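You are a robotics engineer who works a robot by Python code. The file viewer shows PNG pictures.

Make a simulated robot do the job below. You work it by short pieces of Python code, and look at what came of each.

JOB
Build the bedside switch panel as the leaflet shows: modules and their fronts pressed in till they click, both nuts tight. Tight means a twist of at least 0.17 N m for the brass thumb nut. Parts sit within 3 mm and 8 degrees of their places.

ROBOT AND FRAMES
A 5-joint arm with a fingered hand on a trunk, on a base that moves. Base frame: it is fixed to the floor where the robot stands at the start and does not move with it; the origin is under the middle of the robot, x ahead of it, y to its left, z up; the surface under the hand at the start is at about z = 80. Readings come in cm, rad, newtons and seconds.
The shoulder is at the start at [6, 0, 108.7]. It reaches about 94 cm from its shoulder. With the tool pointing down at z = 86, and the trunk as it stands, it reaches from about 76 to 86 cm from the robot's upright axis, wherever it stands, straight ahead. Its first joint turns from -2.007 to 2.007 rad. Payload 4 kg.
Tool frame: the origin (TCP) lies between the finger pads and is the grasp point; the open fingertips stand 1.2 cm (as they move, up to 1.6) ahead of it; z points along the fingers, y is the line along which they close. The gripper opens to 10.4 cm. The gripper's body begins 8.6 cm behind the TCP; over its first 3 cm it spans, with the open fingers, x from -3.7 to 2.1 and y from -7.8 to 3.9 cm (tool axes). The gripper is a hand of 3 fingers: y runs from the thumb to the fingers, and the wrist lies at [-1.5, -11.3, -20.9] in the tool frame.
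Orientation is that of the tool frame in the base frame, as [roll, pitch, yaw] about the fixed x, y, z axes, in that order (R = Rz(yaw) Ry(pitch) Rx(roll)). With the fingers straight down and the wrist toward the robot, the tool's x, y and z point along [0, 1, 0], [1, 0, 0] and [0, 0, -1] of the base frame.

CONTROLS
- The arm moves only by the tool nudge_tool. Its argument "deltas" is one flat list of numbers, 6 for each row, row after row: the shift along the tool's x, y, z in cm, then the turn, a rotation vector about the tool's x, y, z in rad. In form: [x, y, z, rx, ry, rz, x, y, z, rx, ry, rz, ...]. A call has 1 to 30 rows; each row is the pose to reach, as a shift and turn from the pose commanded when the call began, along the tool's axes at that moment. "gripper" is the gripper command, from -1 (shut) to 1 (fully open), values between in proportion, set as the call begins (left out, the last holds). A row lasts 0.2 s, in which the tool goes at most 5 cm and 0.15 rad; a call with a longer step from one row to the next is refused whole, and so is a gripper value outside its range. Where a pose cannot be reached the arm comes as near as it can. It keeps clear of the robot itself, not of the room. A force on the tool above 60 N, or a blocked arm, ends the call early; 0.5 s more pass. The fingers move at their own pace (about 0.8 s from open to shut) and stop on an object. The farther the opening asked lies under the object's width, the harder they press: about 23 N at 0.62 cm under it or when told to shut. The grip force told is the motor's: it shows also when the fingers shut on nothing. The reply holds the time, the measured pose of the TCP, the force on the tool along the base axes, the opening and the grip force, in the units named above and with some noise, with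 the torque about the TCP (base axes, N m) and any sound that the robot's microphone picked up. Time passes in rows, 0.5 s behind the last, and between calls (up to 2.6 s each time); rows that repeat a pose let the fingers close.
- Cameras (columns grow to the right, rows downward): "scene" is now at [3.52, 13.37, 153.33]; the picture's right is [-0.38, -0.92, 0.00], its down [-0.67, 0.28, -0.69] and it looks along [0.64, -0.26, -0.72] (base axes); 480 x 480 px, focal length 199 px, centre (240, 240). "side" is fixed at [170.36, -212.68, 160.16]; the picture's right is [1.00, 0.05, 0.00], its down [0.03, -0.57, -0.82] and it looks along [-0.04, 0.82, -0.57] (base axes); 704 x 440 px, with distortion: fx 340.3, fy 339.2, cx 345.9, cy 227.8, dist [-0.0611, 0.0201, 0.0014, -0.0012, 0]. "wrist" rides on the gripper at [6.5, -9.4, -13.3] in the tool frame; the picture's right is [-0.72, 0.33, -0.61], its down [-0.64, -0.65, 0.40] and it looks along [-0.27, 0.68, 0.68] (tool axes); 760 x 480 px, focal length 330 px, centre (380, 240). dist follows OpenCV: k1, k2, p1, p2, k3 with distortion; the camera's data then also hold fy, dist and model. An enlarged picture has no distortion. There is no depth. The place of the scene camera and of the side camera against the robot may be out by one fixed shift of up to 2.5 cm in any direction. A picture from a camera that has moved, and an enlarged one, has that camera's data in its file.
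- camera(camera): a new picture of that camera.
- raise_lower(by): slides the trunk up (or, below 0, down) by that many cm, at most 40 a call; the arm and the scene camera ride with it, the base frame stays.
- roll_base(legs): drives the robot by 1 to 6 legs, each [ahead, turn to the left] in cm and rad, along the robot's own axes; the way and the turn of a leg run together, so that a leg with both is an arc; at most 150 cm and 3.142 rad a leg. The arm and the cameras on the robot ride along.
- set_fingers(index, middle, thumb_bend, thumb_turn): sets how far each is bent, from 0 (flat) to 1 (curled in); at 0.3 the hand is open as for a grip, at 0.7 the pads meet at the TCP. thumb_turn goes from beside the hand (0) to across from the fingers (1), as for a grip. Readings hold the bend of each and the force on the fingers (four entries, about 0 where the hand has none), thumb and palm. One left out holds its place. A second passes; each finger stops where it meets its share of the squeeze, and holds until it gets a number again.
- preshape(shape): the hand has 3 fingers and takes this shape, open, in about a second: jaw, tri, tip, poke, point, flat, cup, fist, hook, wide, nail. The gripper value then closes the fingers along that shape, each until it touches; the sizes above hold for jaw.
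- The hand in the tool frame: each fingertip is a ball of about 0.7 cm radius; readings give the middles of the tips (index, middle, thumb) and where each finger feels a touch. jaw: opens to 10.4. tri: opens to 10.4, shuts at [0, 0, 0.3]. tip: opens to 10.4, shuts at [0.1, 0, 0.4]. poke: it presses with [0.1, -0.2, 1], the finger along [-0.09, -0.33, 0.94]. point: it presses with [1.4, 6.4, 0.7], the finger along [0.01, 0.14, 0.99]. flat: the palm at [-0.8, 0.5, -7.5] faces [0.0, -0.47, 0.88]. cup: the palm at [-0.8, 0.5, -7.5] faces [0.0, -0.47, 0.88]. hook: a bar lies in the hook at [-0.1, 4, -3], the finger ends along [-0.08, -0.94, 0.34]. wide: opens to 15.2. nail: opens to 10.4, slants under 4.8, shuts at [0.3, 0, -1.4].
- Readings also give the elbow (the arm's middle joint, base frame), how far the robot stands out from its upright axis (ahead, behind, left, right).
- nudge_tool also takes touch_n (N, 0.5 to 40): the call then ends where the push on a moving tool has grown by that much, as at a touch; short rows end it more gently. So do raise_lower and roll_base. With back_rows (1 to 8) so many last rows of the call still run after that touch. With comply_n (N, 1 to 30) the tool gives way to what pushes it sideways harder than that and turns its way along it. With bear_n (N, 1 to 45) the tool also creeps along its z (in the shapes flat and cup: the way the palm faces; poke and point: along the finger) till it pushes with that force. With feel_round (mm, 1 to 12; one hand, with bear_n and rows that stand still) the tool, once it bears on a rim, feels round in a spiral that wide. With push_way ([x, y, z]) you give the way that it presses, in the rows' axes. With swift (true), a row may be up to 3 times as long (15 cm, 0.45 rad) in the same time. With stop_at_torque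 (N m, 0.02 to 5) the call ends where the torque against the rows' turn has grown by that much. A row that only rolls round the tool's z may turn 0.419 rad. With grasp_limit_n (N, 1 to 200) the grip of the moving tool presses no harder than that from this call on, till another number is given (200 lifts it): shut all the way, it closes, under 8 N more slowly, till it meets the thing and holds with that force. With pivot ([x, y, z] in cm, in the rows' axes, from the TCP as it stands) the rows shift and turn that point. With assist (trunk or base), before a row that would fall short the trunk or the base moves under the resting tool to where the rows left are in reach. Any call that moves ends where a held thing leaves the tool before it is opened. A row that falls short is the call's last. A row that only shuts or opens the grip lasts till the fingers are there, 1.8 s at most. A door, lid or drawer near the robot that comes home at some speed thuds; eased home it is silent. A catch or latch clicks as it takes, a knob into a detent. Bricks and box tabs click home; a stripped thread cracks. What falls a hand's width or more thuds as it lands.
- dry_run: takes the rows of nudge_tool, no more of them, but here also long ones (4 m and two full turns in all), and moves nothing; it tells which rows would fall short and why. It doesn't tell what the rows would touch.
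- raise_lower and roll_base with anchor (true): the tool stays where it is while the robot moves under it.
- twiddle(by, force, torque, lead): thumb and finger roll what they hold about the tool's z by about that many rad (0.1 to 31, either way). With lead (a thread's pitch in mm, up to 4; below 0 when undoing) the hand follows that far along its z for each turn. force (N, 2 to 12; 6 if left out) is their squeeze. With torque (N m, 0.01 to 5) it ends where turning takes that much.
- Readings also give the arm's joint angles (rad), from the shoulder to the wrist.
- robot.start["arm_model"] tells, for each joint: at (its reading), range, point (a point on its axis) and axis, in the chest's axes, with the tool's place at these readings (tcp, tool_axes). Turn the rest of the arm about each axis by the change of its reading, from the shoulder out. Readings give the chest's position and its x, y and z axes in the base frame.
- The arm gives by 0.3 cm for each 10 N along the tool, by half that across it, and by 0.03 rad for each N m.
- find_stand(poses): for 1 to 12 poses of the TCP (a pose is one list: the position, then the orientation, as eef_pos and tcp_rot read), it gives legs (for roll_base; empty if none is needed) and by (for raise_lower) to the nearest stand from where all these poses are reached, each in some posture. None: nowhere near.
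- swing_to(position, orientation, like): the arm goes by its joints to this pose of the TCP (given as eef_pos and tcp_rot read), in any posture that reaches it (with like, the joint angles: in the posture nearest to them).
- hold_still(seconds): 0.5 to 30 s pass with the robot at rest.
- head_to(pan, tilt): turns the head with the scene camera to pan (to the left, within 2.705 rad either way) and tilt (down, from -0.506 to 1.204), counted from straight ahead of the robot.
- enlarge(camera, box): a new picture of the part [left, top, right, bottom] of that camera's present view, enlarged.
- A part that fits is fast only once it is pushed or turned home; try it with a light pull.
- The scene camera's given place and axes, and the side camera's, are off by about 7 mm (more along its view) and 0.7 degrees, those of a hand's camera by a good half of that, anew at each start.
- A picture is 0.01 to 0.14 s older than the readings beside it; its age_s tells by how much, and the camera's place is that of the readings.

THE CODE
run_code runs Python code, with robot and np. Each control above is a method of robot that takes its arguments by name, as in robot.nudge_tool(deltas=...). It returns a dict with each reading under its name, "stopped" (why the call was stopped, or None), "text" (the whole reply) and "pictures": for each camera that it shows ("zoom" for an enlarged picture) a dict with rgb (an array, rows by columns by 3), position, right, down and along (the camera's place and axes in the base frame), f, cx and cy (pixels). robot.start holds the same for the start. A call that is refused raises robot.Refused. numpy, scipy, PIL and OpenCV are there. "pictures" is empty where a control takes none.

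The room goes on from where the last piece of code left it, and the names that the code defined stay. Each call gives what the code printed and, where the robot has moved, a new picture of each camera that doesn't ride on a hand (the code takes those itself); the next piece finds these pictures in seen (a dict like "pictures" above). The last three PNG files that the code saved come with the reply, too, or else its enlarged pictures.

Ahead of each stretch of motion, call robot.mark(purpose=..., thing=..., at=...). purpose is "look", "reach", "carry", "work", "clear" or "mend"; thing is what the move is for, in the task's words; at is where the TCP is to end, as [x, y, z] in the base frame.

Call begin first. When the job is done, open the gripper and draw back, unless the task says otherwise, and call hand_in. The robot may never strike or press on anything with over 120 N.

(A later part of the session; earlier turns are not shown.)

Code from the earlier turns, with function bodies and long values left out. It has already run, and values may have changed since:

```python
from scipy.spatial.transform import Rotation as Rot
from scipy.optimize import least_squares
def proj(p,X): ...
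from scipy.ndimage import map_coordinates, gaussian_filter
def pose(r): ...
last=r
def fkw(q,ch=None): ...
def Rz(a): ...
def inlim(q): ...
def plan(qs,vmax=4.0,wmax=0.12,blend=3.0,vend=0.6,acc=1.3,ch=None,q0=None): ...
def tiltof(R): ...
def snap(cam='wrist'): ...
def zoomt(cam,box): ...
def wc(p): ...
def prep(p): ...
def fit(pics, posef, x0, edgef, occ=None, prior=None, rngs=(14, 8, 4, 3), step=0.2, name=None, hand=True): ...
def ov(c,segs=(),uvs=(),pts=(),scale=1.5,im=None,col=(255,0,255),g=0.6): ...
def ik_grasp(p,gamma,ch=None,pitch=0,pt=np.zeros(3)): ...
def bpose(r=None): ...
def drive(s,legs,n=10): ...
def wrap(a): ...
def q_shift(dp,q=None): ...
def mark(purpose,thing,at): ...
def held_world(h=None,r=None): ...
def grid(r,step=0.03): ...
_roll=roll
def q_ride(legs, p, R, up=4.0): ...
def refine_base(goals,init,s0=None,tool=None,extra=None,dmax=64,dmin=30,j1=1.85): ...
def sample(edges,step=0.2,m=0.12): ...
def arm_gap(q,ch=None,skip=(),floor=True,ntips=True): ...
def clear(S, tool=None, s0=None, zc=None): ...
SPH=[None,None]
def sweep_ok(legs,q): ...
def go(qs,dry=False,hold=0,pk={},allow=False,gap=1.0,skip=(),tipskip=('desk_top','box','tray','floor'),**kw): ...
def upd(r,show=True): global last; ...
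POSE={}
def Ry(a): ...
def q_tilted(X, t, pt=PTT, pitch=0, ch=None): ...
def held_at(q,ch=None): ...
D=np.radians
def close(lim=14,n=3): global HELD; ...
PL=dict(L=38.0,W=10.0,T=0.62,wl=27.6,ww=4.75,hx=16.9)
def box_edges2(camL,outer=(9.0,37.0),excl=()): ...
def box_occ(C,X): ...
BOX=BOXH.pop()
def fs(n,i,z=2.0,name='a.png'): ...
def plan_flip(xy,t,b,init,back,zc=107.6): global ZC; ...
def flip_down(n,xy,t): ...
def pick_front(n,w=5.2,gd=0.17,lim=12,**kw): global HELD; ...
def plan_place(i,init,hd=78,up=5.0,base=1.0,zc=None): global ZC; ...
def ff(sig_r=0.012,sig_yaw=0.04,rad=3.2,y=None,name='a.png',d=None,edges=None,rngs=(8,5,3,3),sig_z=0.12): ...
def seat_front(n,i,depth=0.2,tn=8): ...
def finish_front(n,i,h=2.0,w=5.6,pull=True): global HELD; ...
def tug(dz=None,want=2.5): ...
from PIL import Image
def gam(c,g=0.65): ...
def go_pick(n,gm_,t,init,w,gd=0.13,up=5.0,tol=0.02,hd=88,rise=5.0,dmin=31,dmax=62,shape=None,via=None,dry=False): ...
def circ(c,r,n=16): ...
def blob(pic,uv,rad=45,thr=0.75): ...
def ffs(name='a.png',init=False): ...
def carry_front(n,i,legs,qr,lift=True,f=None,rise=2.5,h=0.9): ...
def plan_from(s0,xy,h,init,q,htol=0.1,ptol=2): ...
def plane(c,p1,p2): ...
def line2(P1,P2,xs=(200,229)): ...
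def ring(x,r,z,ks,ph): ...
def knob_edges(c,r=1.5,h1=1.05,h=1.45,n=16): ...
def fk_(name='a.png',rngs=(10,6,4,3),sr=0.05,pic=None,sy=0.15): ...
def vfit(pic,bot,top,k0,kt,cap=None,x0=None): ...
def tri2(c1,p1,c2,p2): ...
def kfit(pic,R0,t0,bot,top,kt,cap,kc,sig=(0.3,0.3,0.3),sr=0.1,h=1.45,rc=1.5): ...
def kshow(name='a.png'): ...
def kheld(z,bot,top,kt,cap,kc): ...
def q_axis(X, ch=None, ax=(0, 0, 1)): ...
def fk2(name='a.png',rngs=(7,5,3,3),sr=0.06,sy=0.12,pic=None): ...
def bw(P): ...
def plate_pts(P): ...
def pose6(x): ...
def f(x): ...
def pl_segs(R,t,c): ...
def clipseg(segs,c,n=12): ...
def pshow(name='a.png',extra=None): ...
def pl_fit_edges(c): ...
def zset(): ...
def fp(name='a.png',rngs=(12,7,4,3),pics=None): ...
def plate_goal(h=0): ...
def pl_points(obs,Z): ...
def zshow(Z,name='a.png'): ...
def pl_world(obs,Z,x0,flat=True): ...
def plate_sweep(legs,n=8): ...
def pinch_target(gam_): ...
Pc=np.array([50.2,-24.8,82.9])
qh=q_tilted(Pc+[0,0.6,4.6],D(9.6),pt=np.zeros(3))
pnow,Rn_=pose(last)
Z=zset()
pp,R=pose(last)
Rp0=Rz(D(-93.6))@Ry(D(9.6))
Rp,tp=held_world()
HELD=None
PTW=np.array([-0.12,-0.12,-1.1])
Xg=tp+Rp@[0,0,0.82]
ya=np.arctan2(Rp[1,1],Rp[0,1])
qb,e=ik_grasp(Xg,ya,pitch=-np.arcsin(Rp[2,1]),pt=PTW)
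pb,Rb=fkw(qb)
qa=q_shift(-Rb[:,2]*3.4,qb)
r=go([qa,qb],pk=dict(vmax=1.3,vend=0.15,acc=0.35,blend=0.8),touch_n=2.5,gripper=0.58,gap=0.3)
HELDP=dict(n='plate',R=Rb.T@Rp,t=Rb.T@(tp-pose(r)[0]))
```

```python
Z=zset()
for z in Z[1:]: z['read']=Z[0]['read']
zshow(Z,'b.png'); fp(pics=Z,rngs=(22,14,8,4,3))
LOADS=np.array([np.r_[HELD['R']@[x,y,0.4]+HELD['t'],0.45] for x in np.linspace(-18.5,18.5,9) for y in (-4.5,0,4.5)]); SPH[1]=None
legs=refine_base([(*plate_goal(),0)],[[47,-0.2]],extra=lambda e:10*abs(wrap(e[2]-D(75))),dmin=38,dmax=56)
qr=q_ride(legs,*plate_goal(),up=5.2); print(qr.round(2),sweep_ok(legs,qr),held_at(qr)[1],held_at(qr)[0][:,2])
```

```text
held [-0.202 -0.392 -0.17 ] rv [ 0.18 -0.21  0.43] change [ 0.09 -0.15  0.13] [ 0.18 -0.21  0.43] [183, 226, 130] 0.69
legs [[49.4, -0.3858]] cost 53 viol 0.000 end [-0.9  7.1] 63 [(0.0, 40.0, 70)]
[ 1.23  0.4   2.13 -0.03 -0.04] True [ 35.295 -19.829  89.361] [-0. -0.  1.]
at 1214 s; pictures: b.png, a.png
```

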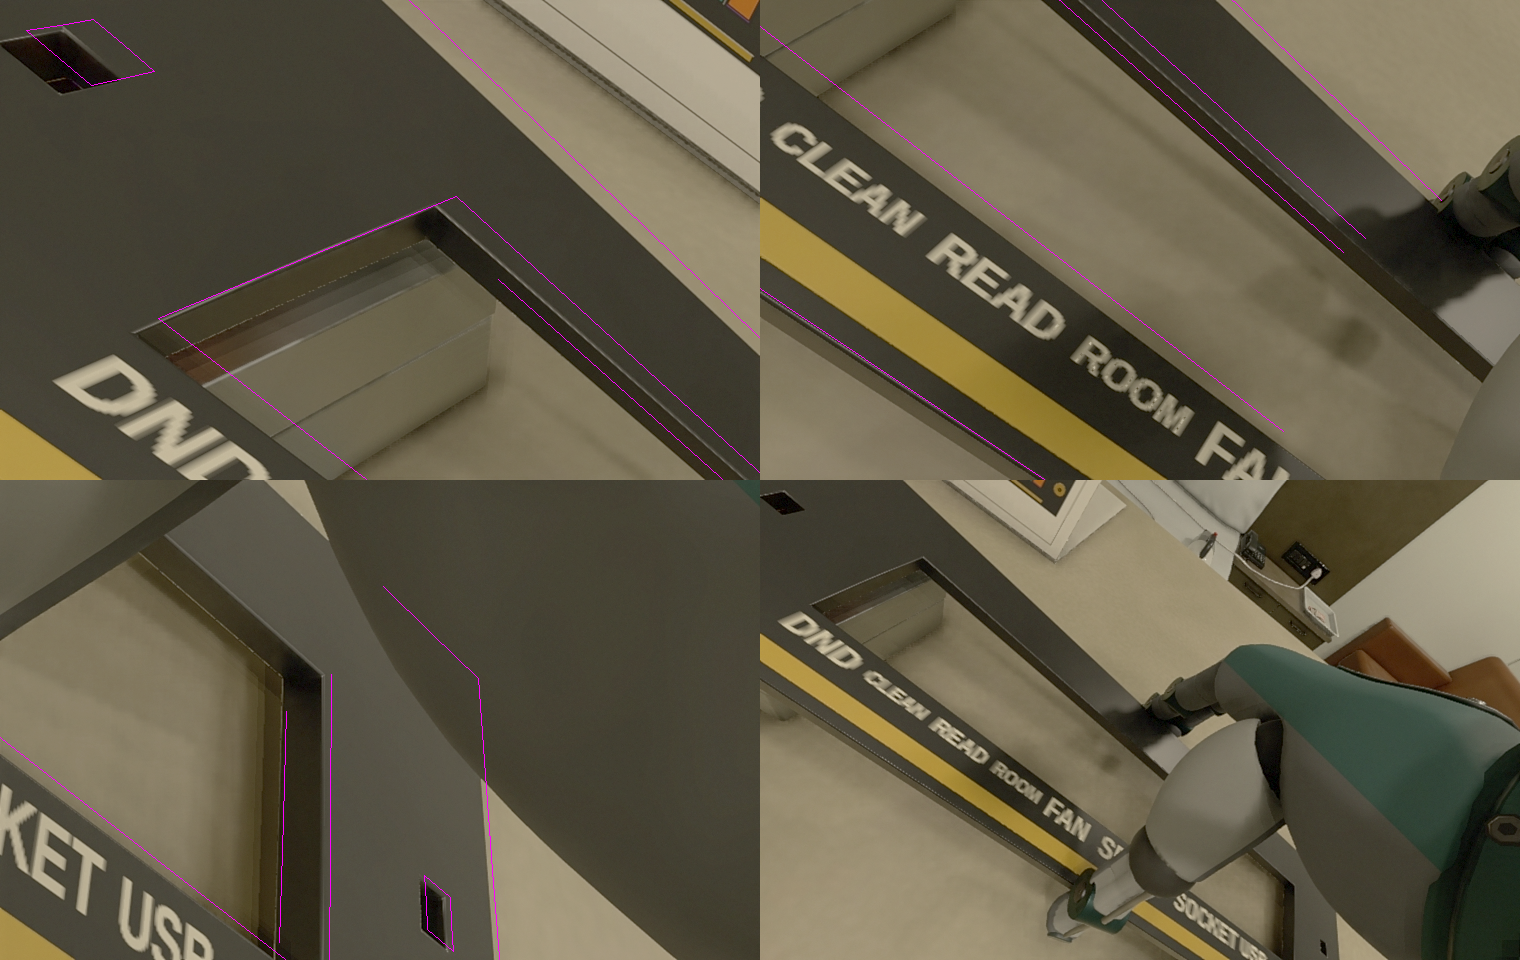

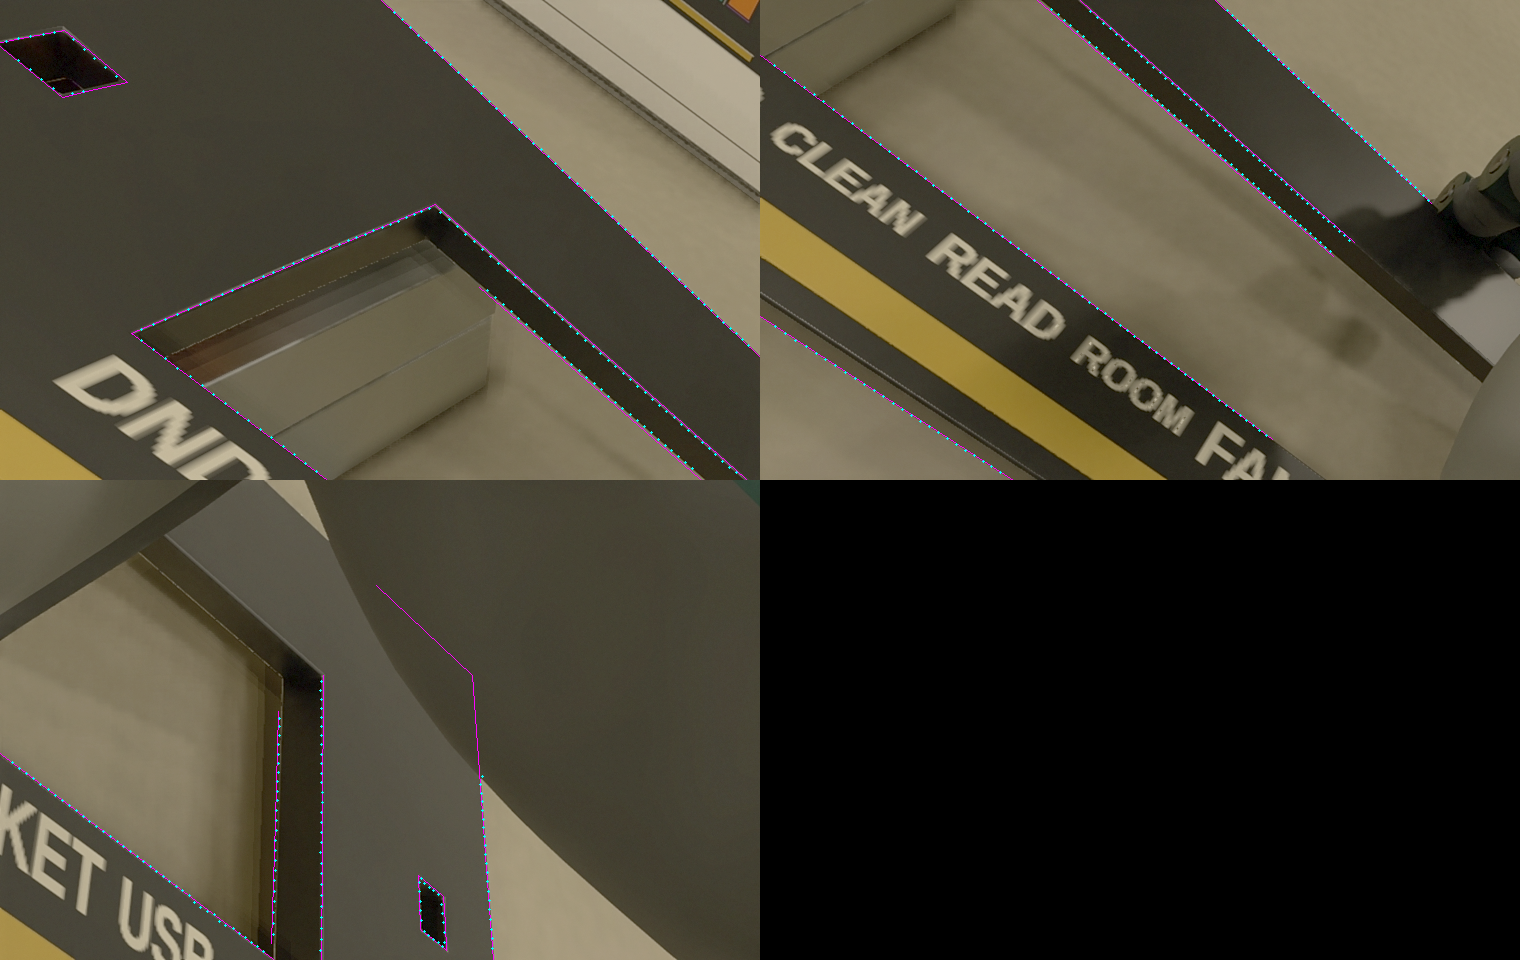

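```python
mark('carry','cover plate',bw([0,0,-0.1]))
POSE.pop('plate',None)
qr=q_ride(legs,*plate_goal(),up=6.0); t0_=last['clock']
r=go([q_shift([-0.5,0,2.5]),qr],pk=dict(vmax=3.2,vend=0.6,acc=0.8,blend=2),gap=-1,skip=('box',)); print(last['clock']-t0_,r['fingertips'],r['finger forces'])
Z=zset()
for z in Z[1:]: z['read']=Z[0]['read']
zshow(Z,'b.png')
```

```text
t1216 p[35.55, -19.54, 89.82] F[0.3, -0.1, -2.1] w9.22 g12 touch: [[0.63, 4.85, -0.62], [-0.98, 4.85, -0.07], [0.07, -5.14, -0.79]]
2.300000000000182 [[0.65, 5.57, 0.39], [-1.13, 5.05, 0.54], [0.1, -5.9, 0.09]] [11.4, 5.0, 0.0, 0.0, 16.8, 0.0]
at 1216 s; pictures: scene, side, b.png
```

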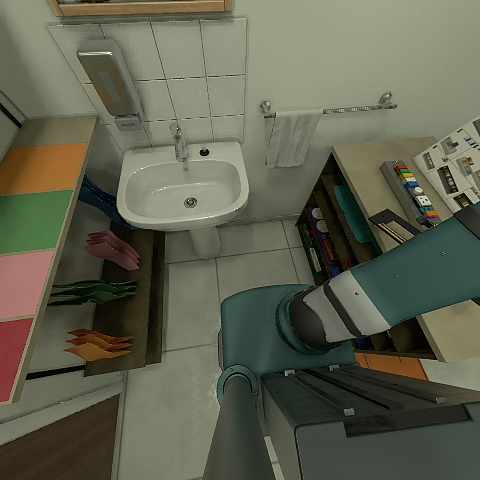

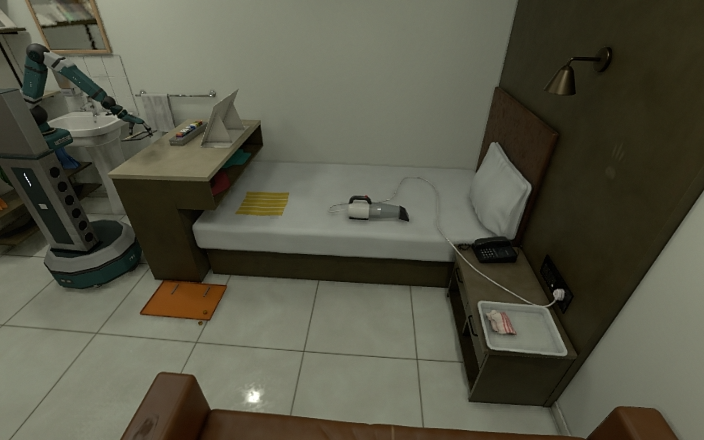

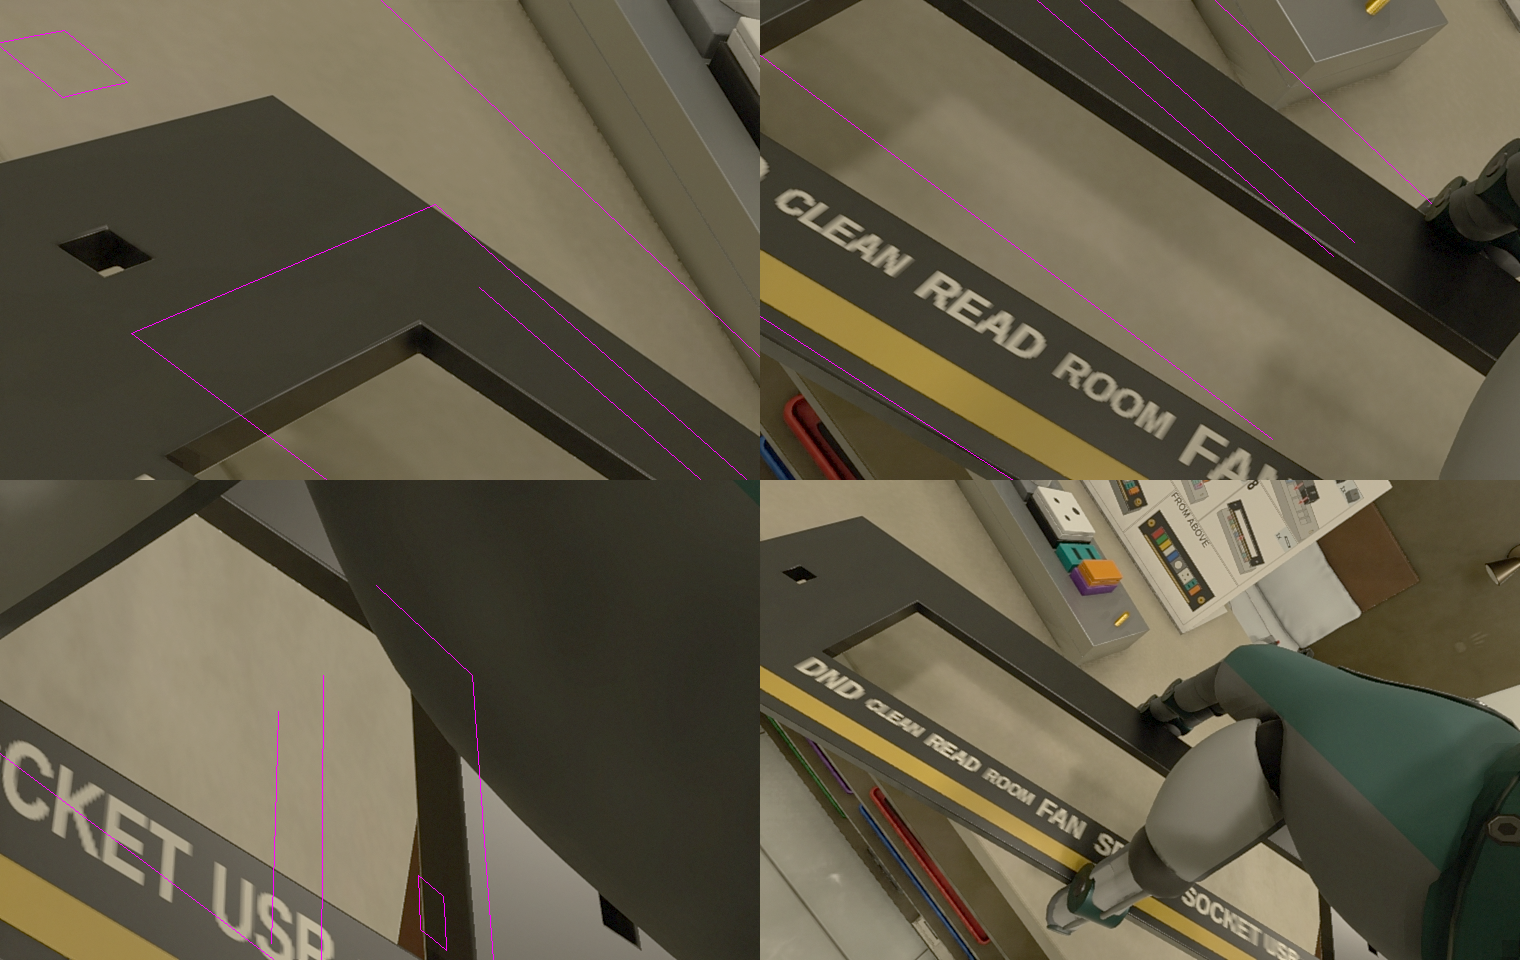

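```python
H_old=dict(HELD)
pl_points([(0,'l4',58,244),(0,'l1',107,226),(0,'l2',155,259),(0,'l3',105,279),(0,'FL',273,95),(0,'wFL',420,320),(0,'wNL',163,455),(2,'r3',641,470),(2,'r4',604,447)],Z)
fp(pics=Z,rngs=(5,3,3))
print('turn since grip',np.degrees(Rot.from_matrix(H_old['R'].T@HELD['R']).as_rotvec()).round(1))
def contact_report():
    for nm,x,y in (('index',0.65,4.85),('middle',-1.05,4.85),('thumb',0.05,-5.14)):
        P0=HELD['R'].T@(np.array([x,y,-0.3])-HELD['t']); print(nm,'top/bottom at tool z',[(HELD['R']@[P0[0],P0[1],zz]+HELD['t'])[2].round(2) for zz in (0.82,0)])
contact_report()
Rw,tw=held_world(); print(tw,[(Rw@[x,0,0]+tw).round(1) for x in(-19,19)]); print(last['text'])
print(robot.start['arm_model'])
```

```text
[-0.269 -0.27  -0.018] [ -0.466 -11.016   0.396] 1.1444696096261535
held [-0.307 -0.267 -0.006] rv [ -0.85 -10.98   0.42] change [-0.04  0.    0.01] [-0.38  0.04  0.06] [156, 271, 94] 0.82
turn since grip [ -1.1 -10.8   0. ]
index top/bottom at tool z [np.float64(-0.6), np.float64(0.21)]
middle top/bottom at tool z [np.float64(-0.87), np.float64(-0.06)]
thumb top/bottom at tool z [np.float64(-0.83), np.float64(-0.02)]
[ 35.387 -19.912  89.836] [array([29.7, -2.2, 86.2]), array([ 41.1, -37.7,  93.5])]
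clock: 1216.4
eef_pos: [35.55, -19.54, 89.82]
tcp_rot: [-3.138, 0.029, 1.873]
contact_force: [0.3, -0.1, -2.1]
moment: [0.02, 0.0, 0.0]
width: 9.22
grasp_force: 11.8
shape: wide
bend: [0.31, 0.37, 0.36, 0.97]
finger forces: [11.4, 5.0, 0.0, 0.0, 16.8, 0.0]
fingertips: [[0.65, 5.57, 0.39], [-1.13, 5.05, 0.54], [0.1, -5.9, 0.09]]
touch: [[0.63, 4.85, -0.62], [-0.98, 4.85, -0.07], [0.07, -5.14, -0.79]]
joint angles: [1.229, 0.379, 0.0, 2.135, 0.0, -0.014, -0.045]
elbow: [1.83, -30.22, 137.38]
joints allow a turn about the tool's z of: [0.0, 0.0]
trunk travel left (down, up): [-58.5, 40.5]
robot x, y, heading: [-13.91, -40.16, 1.497]
stands out: [28.6, 28.6, 32.6, 55.2]
chest position: [-13.95, -40.26, 107.23]
chest axes: [[0.0768, 0.997, -0.0001], [-0.997, 0.0768, 0.0002], [0.0002, 0.0001, 1.0]]
head pan, tilt: [-0.098, 1.101]
stops so far: 2
{'at': [-0.0007, 0.15027, 0.0, 2.08183, 0.0, 0.26372, 0.00052], 'range': [[-1.95477, 1.95477], [-0.31416, 2.70526], [0.0, 0.0], [0.03491, 2.56563], [0.0, 0.0], [-2.00713, 2.00713], [-3.00197, 3.00197]], 'point': [[6.0, -0.01, -9.99], [6.0, -0.01, 0.01], [7.52, -0.01, 10.07], [14.77, 0.0, 33.0], [26.03, 0.0, 28.98], [45.06, 0.02, 14.17], [49.27, 0.02, 8.58]], 'axis': [[0.0, 0.0001, -1.0], [-0.0007, 1.0, 0.0001], [0.0, 0.0, 0.0], [-0.0007, 1.0, 0.0001], [0.0, 0.0, 0.0], [-0.0007, 1.0, 0.0001], [0.6018, 0.0005, -0.7986]], 'slides': [False, False, False, False, False, False, False], 'tcp': [56.4, 1.54, -6.75], 'tool_axes': [[-0.0002, 1.0, 0.0004], [1.0, 0.0002, 0.0], [0.0, 0.0004, -1.0]]}
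at 1216 s; pictures: a.png
```

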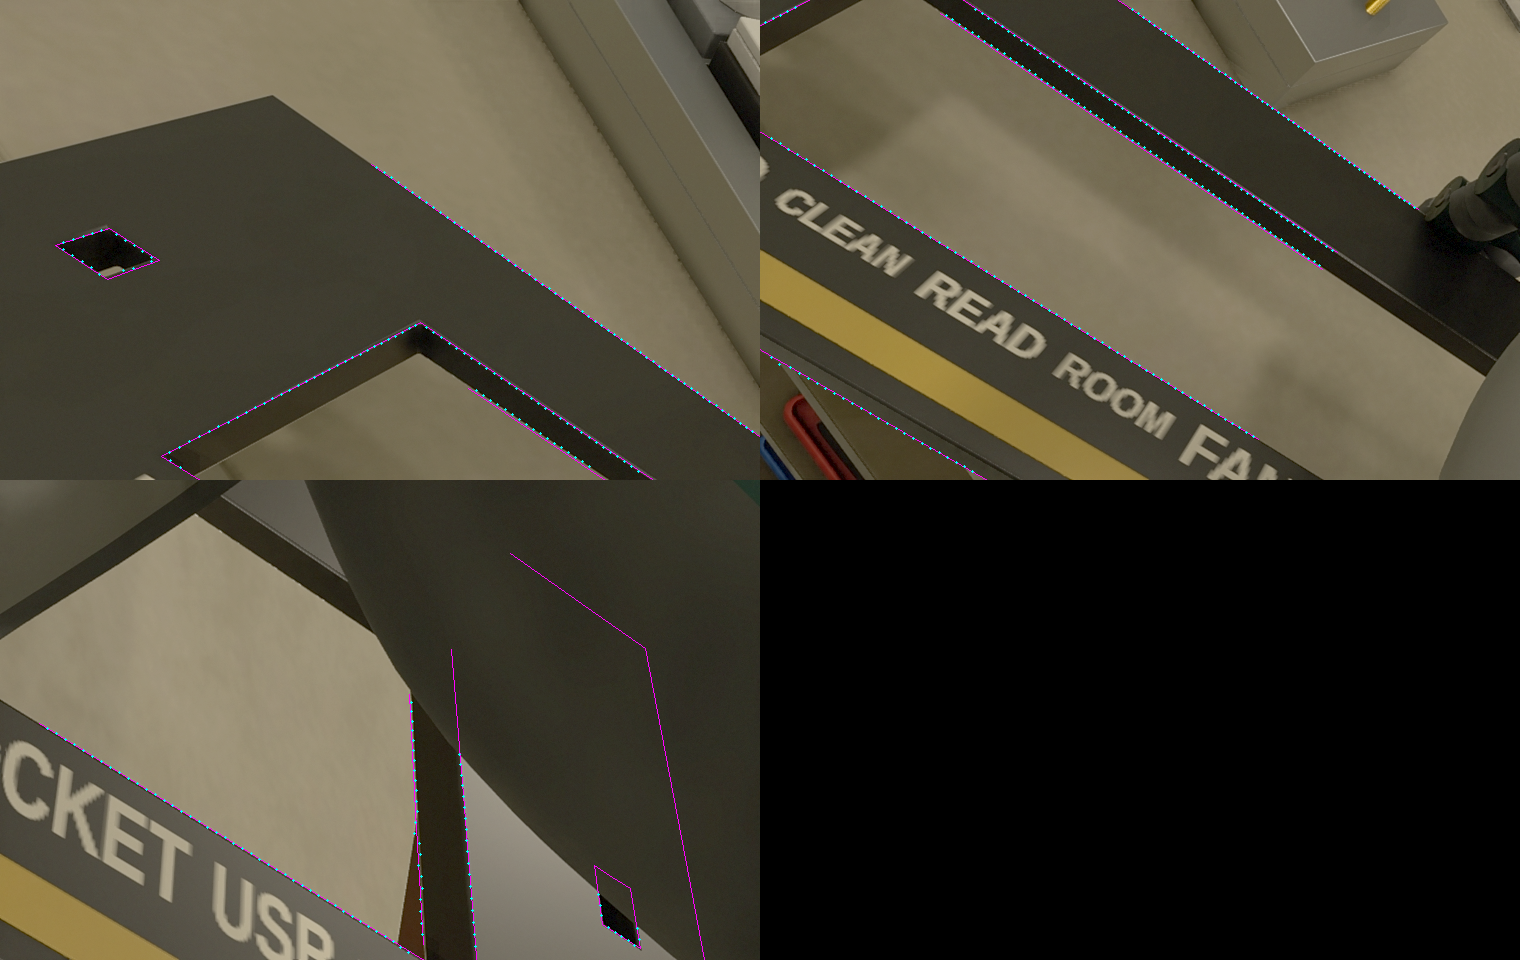

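```python
legs=[[26,-0.1]]; plate_sweep(legs,3)
assert clear(drive(bpose(),legs,20)[1:],None,bpose()).min()>-0.3
t0_=last['clock']; H_old=dict(HELD)
r=_roll(legs); print(last['clock']-t0_,r['fingertips'],r['finger forces'],r['stopped'])
Z=zset()
for z in Z[1:]: z['read']=Z[0]['read']
zshow(Z,'b.png')
```

```text
[-13.9 -40.2] 86 com [ 35.4 -19.9] gam 18 [[34.0, -1.0], [25.0, -4.0], [36.0, -39.0], [46.0, -36.0]] box gap 12.9
[-13.1 -31.6] 84 com [ 36.8 -12.9] gam 16 [[37.0, 6.0], [27.0, 4.0], [37.0, -32.0], [47.0, -29.0]] box gap 11.4
[-12. -23.] 82 com [38.5 -6. ] gam 14 [[39.0, 13.0], [29.0, 11.0], [38.0, -25.0], [48.0, -23.0]] box gap 9.6
[-10.6 -14.4] 80 com [40.5  0.9] gam 12 [[41.0, 20.0], [32.0, 18.0], [39.0, -18.0], [49.0, -16.0]] box gap 5.3
[10.6 11.5  9.7 21.3 26.4 38.5 65.2]
t1219 p[40.61, 1.34, 89.92] F[-0.1, -0.5, -0.8] w9.16 g12 touch: [[0.67, 4.64, -0.58], [-0.97, 4.59, -0.06], [-0.04, -5.41, -0.76]]
base [-10.64 -14.41] 80.0 planned [-10.57 -14.42] 79.9 read [-10.59, -14.41, 1.4]
2.199999999999818 [[0.67, 5.44, 0.45], [-1.07, 4.95, 0.45], [0.06, -6.12, 0.08]] [9.0, 4.5, 0.0, 0.1, 12.6, 0.0] None
at 1219 s; pictures: scene, side, b.png
```

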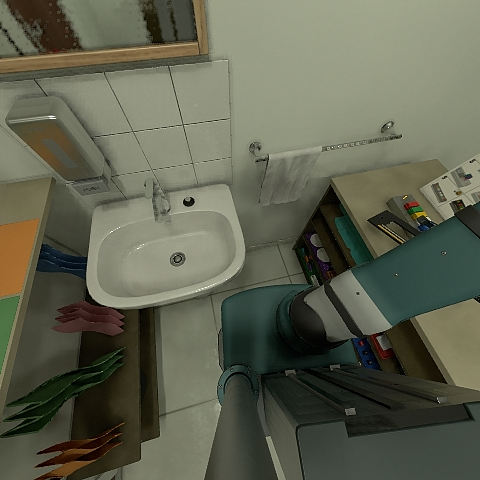

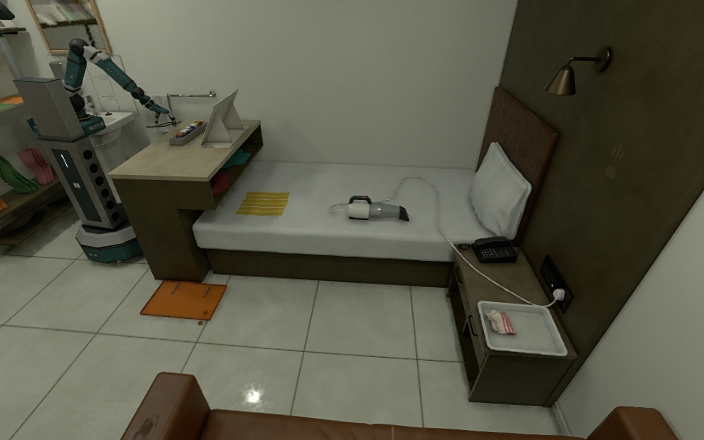

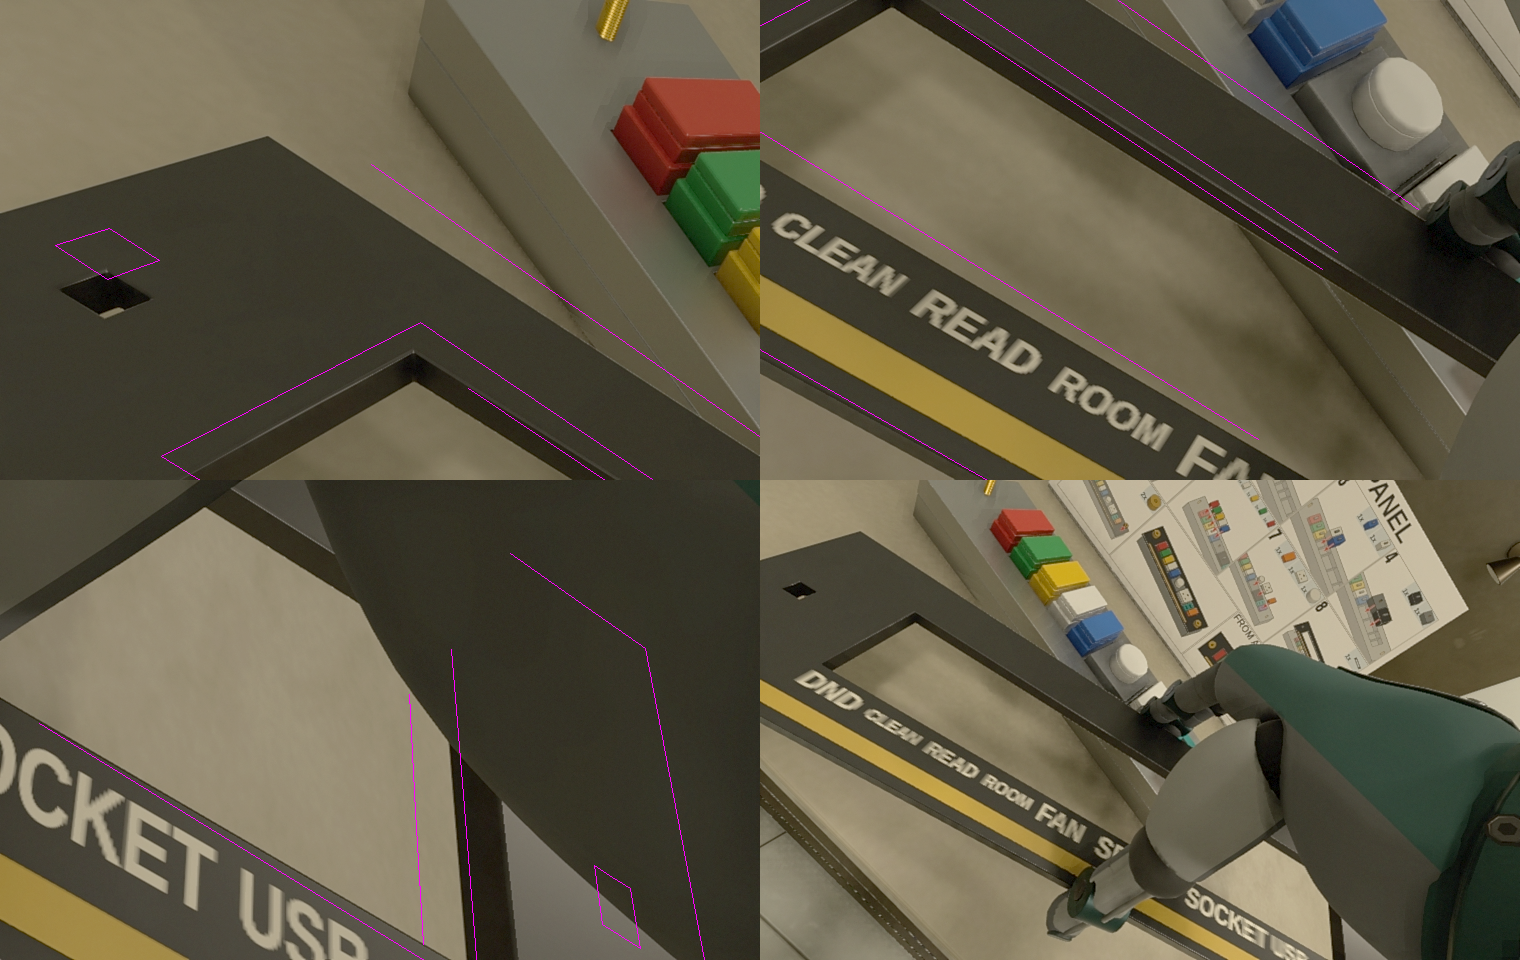

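```python
from matplotlib.path import Path as MP
```

```text
Traceback (most recent call last):
  File "code420", line 1, in <module>
    from matplotlib.path import Path as MP
ModuleNotFoundError: No module named 'matplotlib'
at 1219 s; pictures: none, as the robot has not moved
```

```python
import cv2
HP=np.array([(282,442),(308,392),(372,358),(392,308),(378,232),(468,176),(490,162),(760,255),(760,480),(625,480),(572,431),(532,378),(523,346),(442,398),(432,418),(387,418),(320,465)],np.float32)
def hand_occ_fn():
    cf=wc(snap('wrist'))
    def occ(C,X):
        ok=(X-cf['position'])@np.array(cf['along'])>1; uv=proj(cf,X)
        return np.array([(not k) or cv2.pointPolygonTest(HP,(float(u),float(v)),False)>=0 for (u,v),k in zip(uv,ok)])
    return occ
def fp(name='a.png',rngs=(12,7,4,3),pics=None):
    pics=pics or zset(); pp,R=pose(pics[0]['read']); H=dict(HELD)
    for z in pics[1:]: z['read']=pics[0]['read']
    P=[(z,wc(z)) for z in pics]
    def hp(x): return H['R']@Rot.from_rotvec(x[3:6]).as_matrix(),H['t']+x[:3]
    def posef(x): Rh,th=hp(x); return R@Rh,pp+R@th
    x,info=fit(P,posef,np.full(6,1e-3),pl_fit_edges,hand=False,occ=hand_occ_fn(),prior=lambda x:np.r_[x[:3]/0.3,x[3:]/0.03],rngs=rngs,step=0.15)
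    HELD['R'],HELD['t']=hp(x); print('held',HELD['t'].round(3),'rv',np.degrees(Rot.from_matrix(HELDP['R'].T@HELD['R']).as_rotvec()).round(2),'change',x[:3].round(2),np.degrees(x[3:]).round(2),[len(m[1]) for m in info['M']],info['inl'])
    if name:
        W_=Image.new('RGB',(1520,960)); Rw,tw=posef(x)
        for k,(z,c) in enumerate(P):
            c=dict(c); c['rgb']=z['rgb']; W_.paste(ov(c,clipseg([(Rw@a+tw,Rw@b+tw) for a,b in pl_fit_edges(0)],c,3),uvs=info['M'][k][2],scale=1.0),((k%2)*760,(k//2)*480))
        W_.save(name)
    return pics
def coarse(Z,rr=(-14,4),step=0.4):
    # search the turn about the closing line and the slide down the fingers
    pp,R=pose(Z[0]['read']); H=dict(HELD); occ=hand_occ_fn(); G=[]
    for z in Z:
        g=gaussian_filter(prep(z),(2.5,2.5,0)); gy,gx=np.gradient(g,axis=(0,1)); G.append((wc(z),gx,gy))
    A,B=sample(pl_fit_edges(0),0.25); best=(-1,)
    for a in np.radians(np.arange(rr[0],rr[1],step)):
        Rh=H['R']@Ry(a)
        for dz in (-0.1,0,0.08,0.16,0.25,0.35):
          for dy in (-0.2,-0.1,0,0.1,0.2):
            th=H['t']+[0,dy,dz]; XA=(A@Rh.T+th)@R.T+pp; XB=(B@Rh.T+th)@R.T+pp; sc=0
            for c,gx,gy in G:
                u0=proj(c,XA); tt=proj(c,XB)-u0; tt/=np.linalg.norm(tt,axis=1)[:,None]; m=(u0[:,0]>0)&(u0[:,0]<759)&(u0[:,1]>0)&(u0[:,1]<479); u,v=u0[m].astype(int).T
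                sc+=np.minimum(np.linalg.norm(-gx[v,u]*tt[m,1:2]+gy[v,u]*tt[m,0:1],axis=1),0.012).sum()
            if sc>best[0]: best=(sc,Rh,th,np.degrees(a),dy,dz)
    HELD['R'],HELD['t']=best[1],best[2]; print('coarse',np.round(best[3:],2))
coarse(Z); fp(pics=Z,rngs=(10,6,4,3)); contact_report()
```

```text
coarse [-2.8 -0.1  0. ]
held [-0.386 -0.387 -0.037] rv [ -1.   -13.34   0.73] change [-0.08 -0.02 -0.03] [-0.12  0.44  0.31] [142, 284, 72] 0.84
index top/bottom at tool z [np.float64(-0.56), np.float64(0.24)]
middle top/bottom at tool z [np.float64(-0.9), np.float64(-0.1)]
thumb top/bottom at tool z [np.float64(-0.84), np.float64(-0.04)]
at 1219 s; pictures: a.png
```

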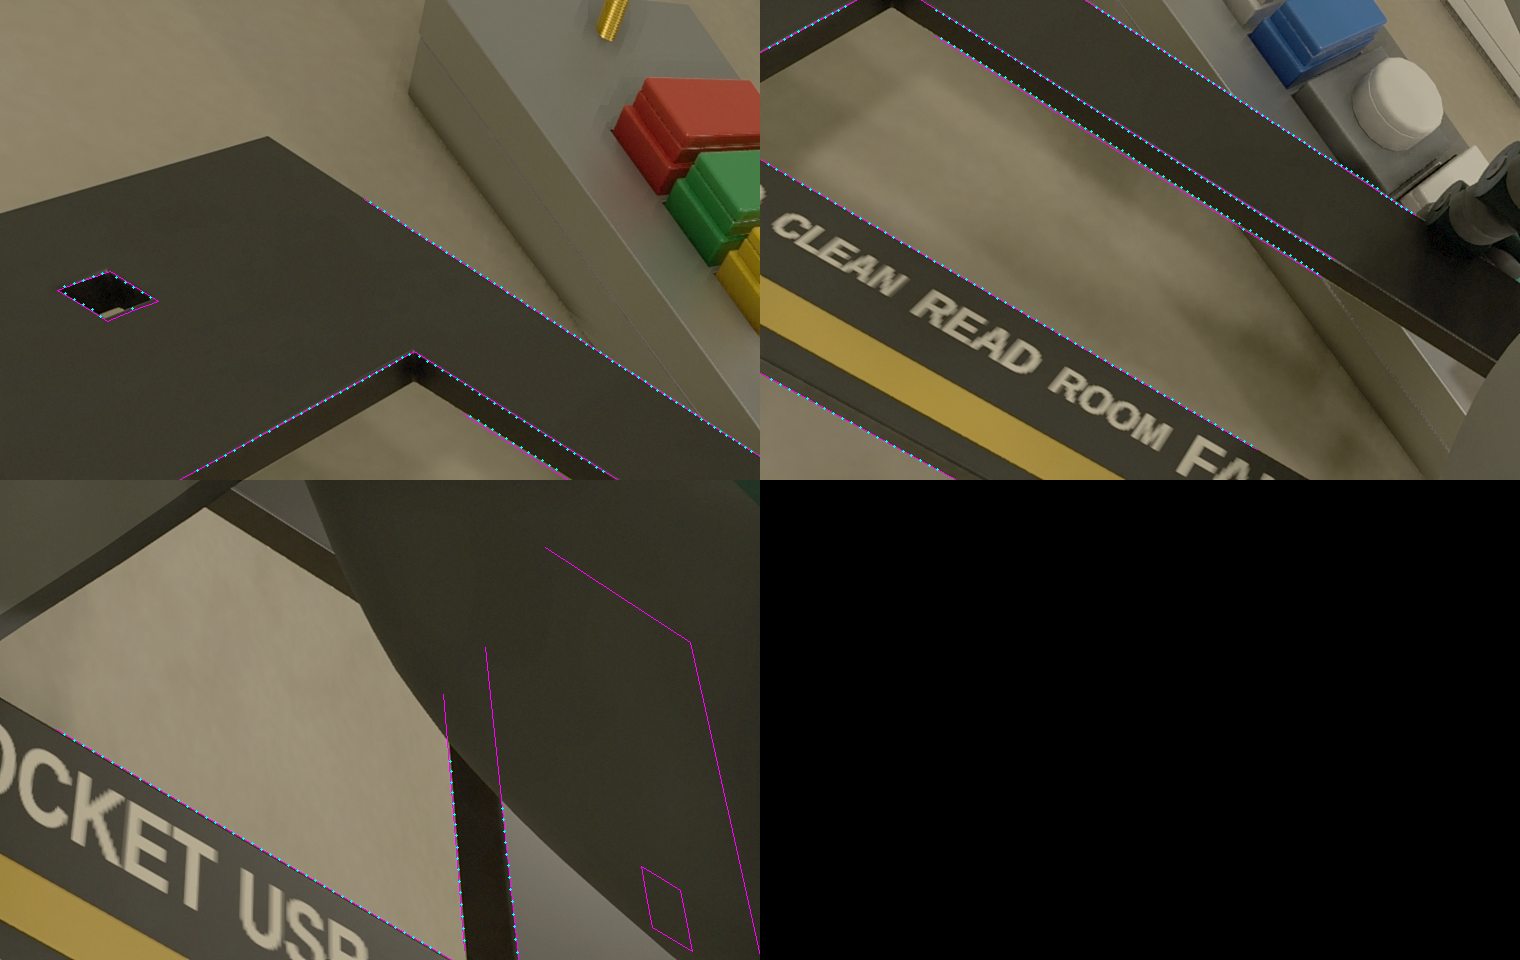

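```python
import linecache,re,ast
pl_coarse=coarse
def old_defs(name):
    out=[]
    for k,v in list(linecache.cache.items()):
        if not str(k).startswith('code') or len(v)<3: continue
        src=''.join(v[2])
        if 'def %s('%name in src:
            for n in ast.parse(src).body:
                if isinstance(n,ast.FunctionDef) and n.name==name: out.append((int(re.sub(r'\D','',k)),ast.get_source_segment(src,n)))
    return sorted(out)
o=[d for d in old_defs('coarse') if 'rr=(-14' not in d[1]]; print([k for k,_ in o]); print(o[-1][1]); exec(o[-1][1],globals())
for nm in ('blob','ring','circ','plane','zset','bw','pose6','line2','tri2','clipseg','contact_report','gam'): print(nm,[k for k,_ in old_defs(nm)])
```

```text
[34]
blob [343]
ring [367]
circ [342]
plane [359]
zset [398, 415]
bw [391]
pose6 [395]
line2 [359]
tri2 [375]
clipseg [396]
contact_report [418]
gam [8, 335]
at 1219 s; pictures: none, as the robot has not moved
```

```python
def plate_occ(C,X,m=0.15):
    Rw,tw=held_world(); c=Rw.T@(C-tw); P=(X-tw)@Rw; out=np.zeros(len(X),bool)
    for z in (0,PL['T']):
        s=(z-c[2])/(P[:,2]-c[2]); H=c+(P-c)*s[:,None]
        out|=(s<1.0)&(np.abs(H[:,0])<19+m)&(np.abs(H[:,1])<5+m)&~((np.abs(H[:,0])<PL['wl']/2-m)&(np.abs(H[:,1])<PL['ww']/2-m))
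    return out
def fbp(pics,name='b.png',rngs=(10,6,4,3),r=0.5,sig=(0.3,0.3,0.15,0.004)):
    global BOX,HELD
    P=[(z,wc(z)) for z in pics]; B0=BOX.copy(); hocc=hand_occ_fn(); Hk=HELD
    def occ(C,X):
        global HELD
        m=plate_occ(C,X)|hocc(C,X); HELD=None
        try: m|=box_occ(C,X)
        finally: HELD=Hk
        return m
    def posef(x): return Rz(B0[2]+x[3]),np.array([B0[0],B0[1],B0[3]])+x[:3]
    R,t=posef(np.zeros(4)); z,cam=P[0]; A,B=sample(box_edges2(R.T@(cam['position']-t))); XA,XB=A@R.T+t,B@R.T+t; ok=~occ(cam['position'],XA)
    s=coarse(z,cam,XA[ok],XB[ok],grid(r))
    x,info=fit(P,posef,np.r_[s,0]+1e-3*np.array([1,1,1,0.1]),box_edges2,hand=False,occ=occ,prior=lambda x:np.repeat(x/np.array(sig),4),rngs=rngs,step=0.15)
    BOX=np.array([B0[0]+x[0],B0[1]+x[1],B0[2]+x[3],B0[3]+x[2]]); print('box',BOX[[0,1,3]].round(3),'yaw %.2f'%np.degrees(BOX[2]),'change',x[:3].round(2),[len(m[1]) for m in info['M']],info['inl'],info['sd'].round(3))
    W_=Image.new('RGB',(1520,480*((len(P)+1)//2))); R,t=posef(x)
    for k,(z,c) in enumerate(P):
        c=dict(c); c['rgb']=z['rgb']; E=box_edges2(R.T@(c['position']-t))+[e for sy in(-17,17) for zz in(0,1.65) for e in circ([0,sy,zz],0.3,10)]
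        W_.paste(ov(c,clipseg([(R@a+t,R@b+t) for a,b in E],c,3),uvs=info['M'][k][2],scale=1.0),((k%2)*760,(k//2)*480))
    W_.save(name)
def prel():
    Rw,tw=held_world(); Rb=Rz(BOX[2]); o=np.r_[BOX[:2],BOX[3]]; f=lambda v:(Rb.T@(Rw@np.array(v,float)+tw-o)).round(2)
    print('DND hole',f([-17,0,0])-[0,17,0],'mid',f([0,0,0]),'NIGHT hole',f([17,0,0])+[0,17,0],'roll',np.degrees(np.arcsin(Rw[2,1])).round(1))
BOX[2]=D(-4.55); BOX[:2]=[52.55,7.5]
Zb=[zoomt('wrist',[140,0,425,180]),zoomt('wrist',[230,100,467.5,250])]
for z in Zb: z['read']=Z[0]['read']
fbp(Zb); prel()
```

```text
box [52.465  7.507 84.201] yaw -4.62 change [-0.08  0.01  0.05] [406, 244] 0.91 [0.012 0.005 0.01  0.001]
DND hole [-16.43  -8.76   1.87] mid [-11.58  -7.58   5.77] NIGHT hole [-6.74 -6.4   9.67] roll -1.2
at 1219 s; pictures: b.png
```

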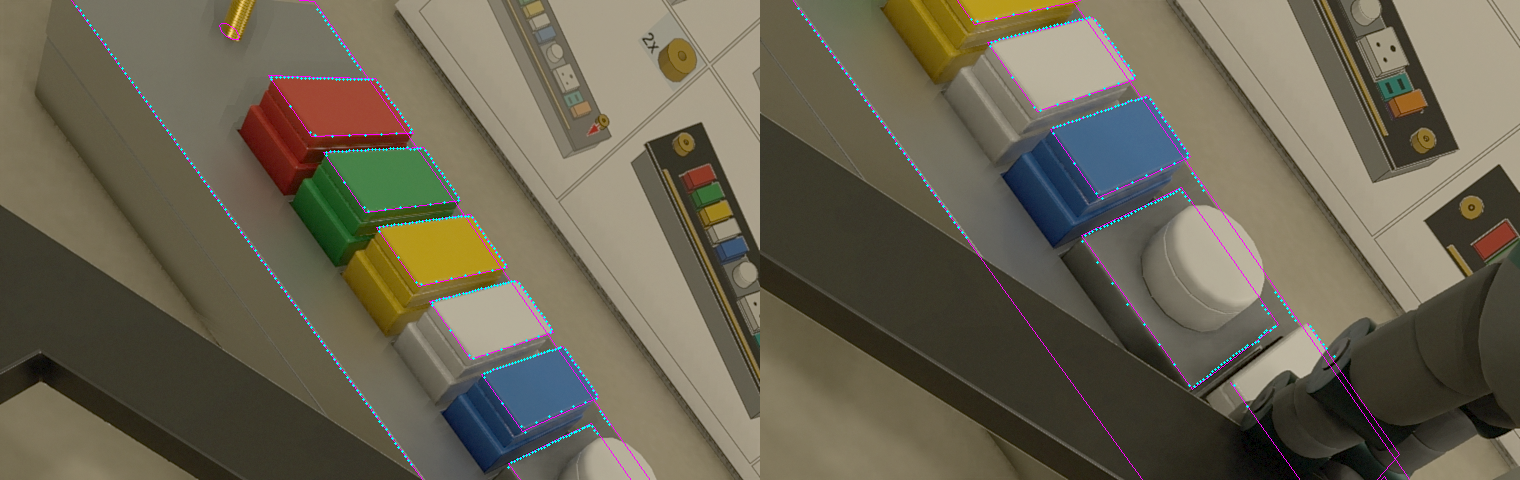

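```python
def q_plate(h,dx=(0,0),dyaw=0,lx=0.0,roll=0.0):
    # plate point lx (along its length) over its place, its middle at height h, long axis in line with the box, level across
    Rb=Rz(BOX[2]+dyaw); X=bw([dx[0],-lx+dx[1],0])
    def f(q):
        Rw,tw=held_at(q); P=Rw@[lx,0,0]+tw; return np.r_[(P-X)[:2],tw[2]-BOX[3]-h,30*(Rb.T@Rw[:,0])[0],30*(Rw[2,1]-roll)]
    s=least_squares(f,q_tilted(bw([0,0,h]),D(14))); assert np.linalg.norm(s.fun)<0.01 and inlim(s.x),s.fun; return s.x
qh=q_plate(5.2); print(qh.round(2),'slope',np.degrees(np.arcsin(-held_at(qh)[0][2,0])),tiltof(fkw(qh)[1]))
p0=pose(last)[0]; p1=fkw(qh)[0]; qm=q_tilted(p0+(p1-p0)*0.35+[0,0,0.5],D(8),pt=np.zeros(3))
PKG=dict(vmax=1.7,wmax=0.05,vend=0.4,acc=0.45,blend=2.5)
path=plan([qm,qh],**PKG); print(len(path))
for q in path:
    Rw,tw=held_at(q); print([(Rz(BOX[2]).T@(Rw@v+tw-bw([0,0,0]))).round(1).tolist() for v in([-19,5,0],[19,5,0])])
t0_=last['clock']; r=go([qm,qh],pk=PKG,gap=-1,skip=('box',)); print(last['clock']-t0_,r['fingertips'],r['finger forces'])
Z=zset()
for z in Z[1:]: z['read']=Z[0]['read']
pl_coarse(Z); fp(pics=Z,rngs=(10,6,4,3)); contact_report(); prel()
```

```text
[1.18 0.66 1.7  0.08 0.39] slope 2.507881461803028 14.231155952251779
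14
[[-11.9, 11.7, 1.5], [-1.3, -23.8, 9.9]]
[[-11.2, 12.0, 1.8], [-1.2, -23.8, 9.6]]
[[-10.1, 12.5, 2.2], [-1.2, -23.8, 9.3]]
[[-8.7, 13.0, 2.8], [-1.1, -23.7, 8.8]]
[[-7.3, 13.5, 3.4], [-1.0, -23.7, 8.3]]
[[-5.8, 14.0, 4.0], [-0.8, -23.4, 7.8]]
[[-4.1, 14.7, 4.6], [-0.3, -23.0, 7.2]]
[[-2.3, 15.5, 5.0], [0.5, -22.4, 6.6]]
[[-0.6, 16.3, 5.2], [1.5, -21.7, 6.1]]
[[1.0, 17.1, 5.5], [2.5, -20.9, 5.6]]
[[2.6, 17.8, 5.7], [3.5, -20.1, 5.1]]
[[3.8, 18.4, 5.9], [4.3, -19.6, 4.7]]
[[4.6, 18.8, 6.0], [4.8, -19.2, 4.5]]
[[5.0, 19.0, 6.0], [5.0, -19.0, 4.4]]
t1222 p[52.78, 7.79, 89.46] F[-0.3, 1.4, -1.8] w9.17 g12 touch: [[0.58, 4.85, -0.6], [-1.03, 4.84, -0.14], [0.0, -5.19, -0.79]]
3.1000000000001364 [[0.57, 5.62, 0.35], [-1.13, 5.02, 0.36], [-0.05, -5.9, 0.11]] [9.4, 5.7, 0.0, 0.0, 14.7, 0.0]
coarse [-2.4  0.1  0. ]
held [-0.446 -0.243 -0.05 ] rv [ -0.69 -15.51   1.13] change [-0.06  0.04 -0.01] [0.35 0.22 0.33] [134, 300, 66] 0.82
index top/bottom at tool z [np.float64(-0.56), np.float64(0.24)]
middle top/bottom at tool z [np.float64(-0.96), np.float64(-0.16)]
thumb top/bottom at tool z [np.float64(-0.79), np.float64(0.01)]
DND hole [-0.13 -0.14  5.27] mid [ 0.04 -0.13  5.19] NIGHT hole [ 0.22 -0.13  5.12] roll 0.6
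at 1222 s; pictures: scene, side, a.png
```

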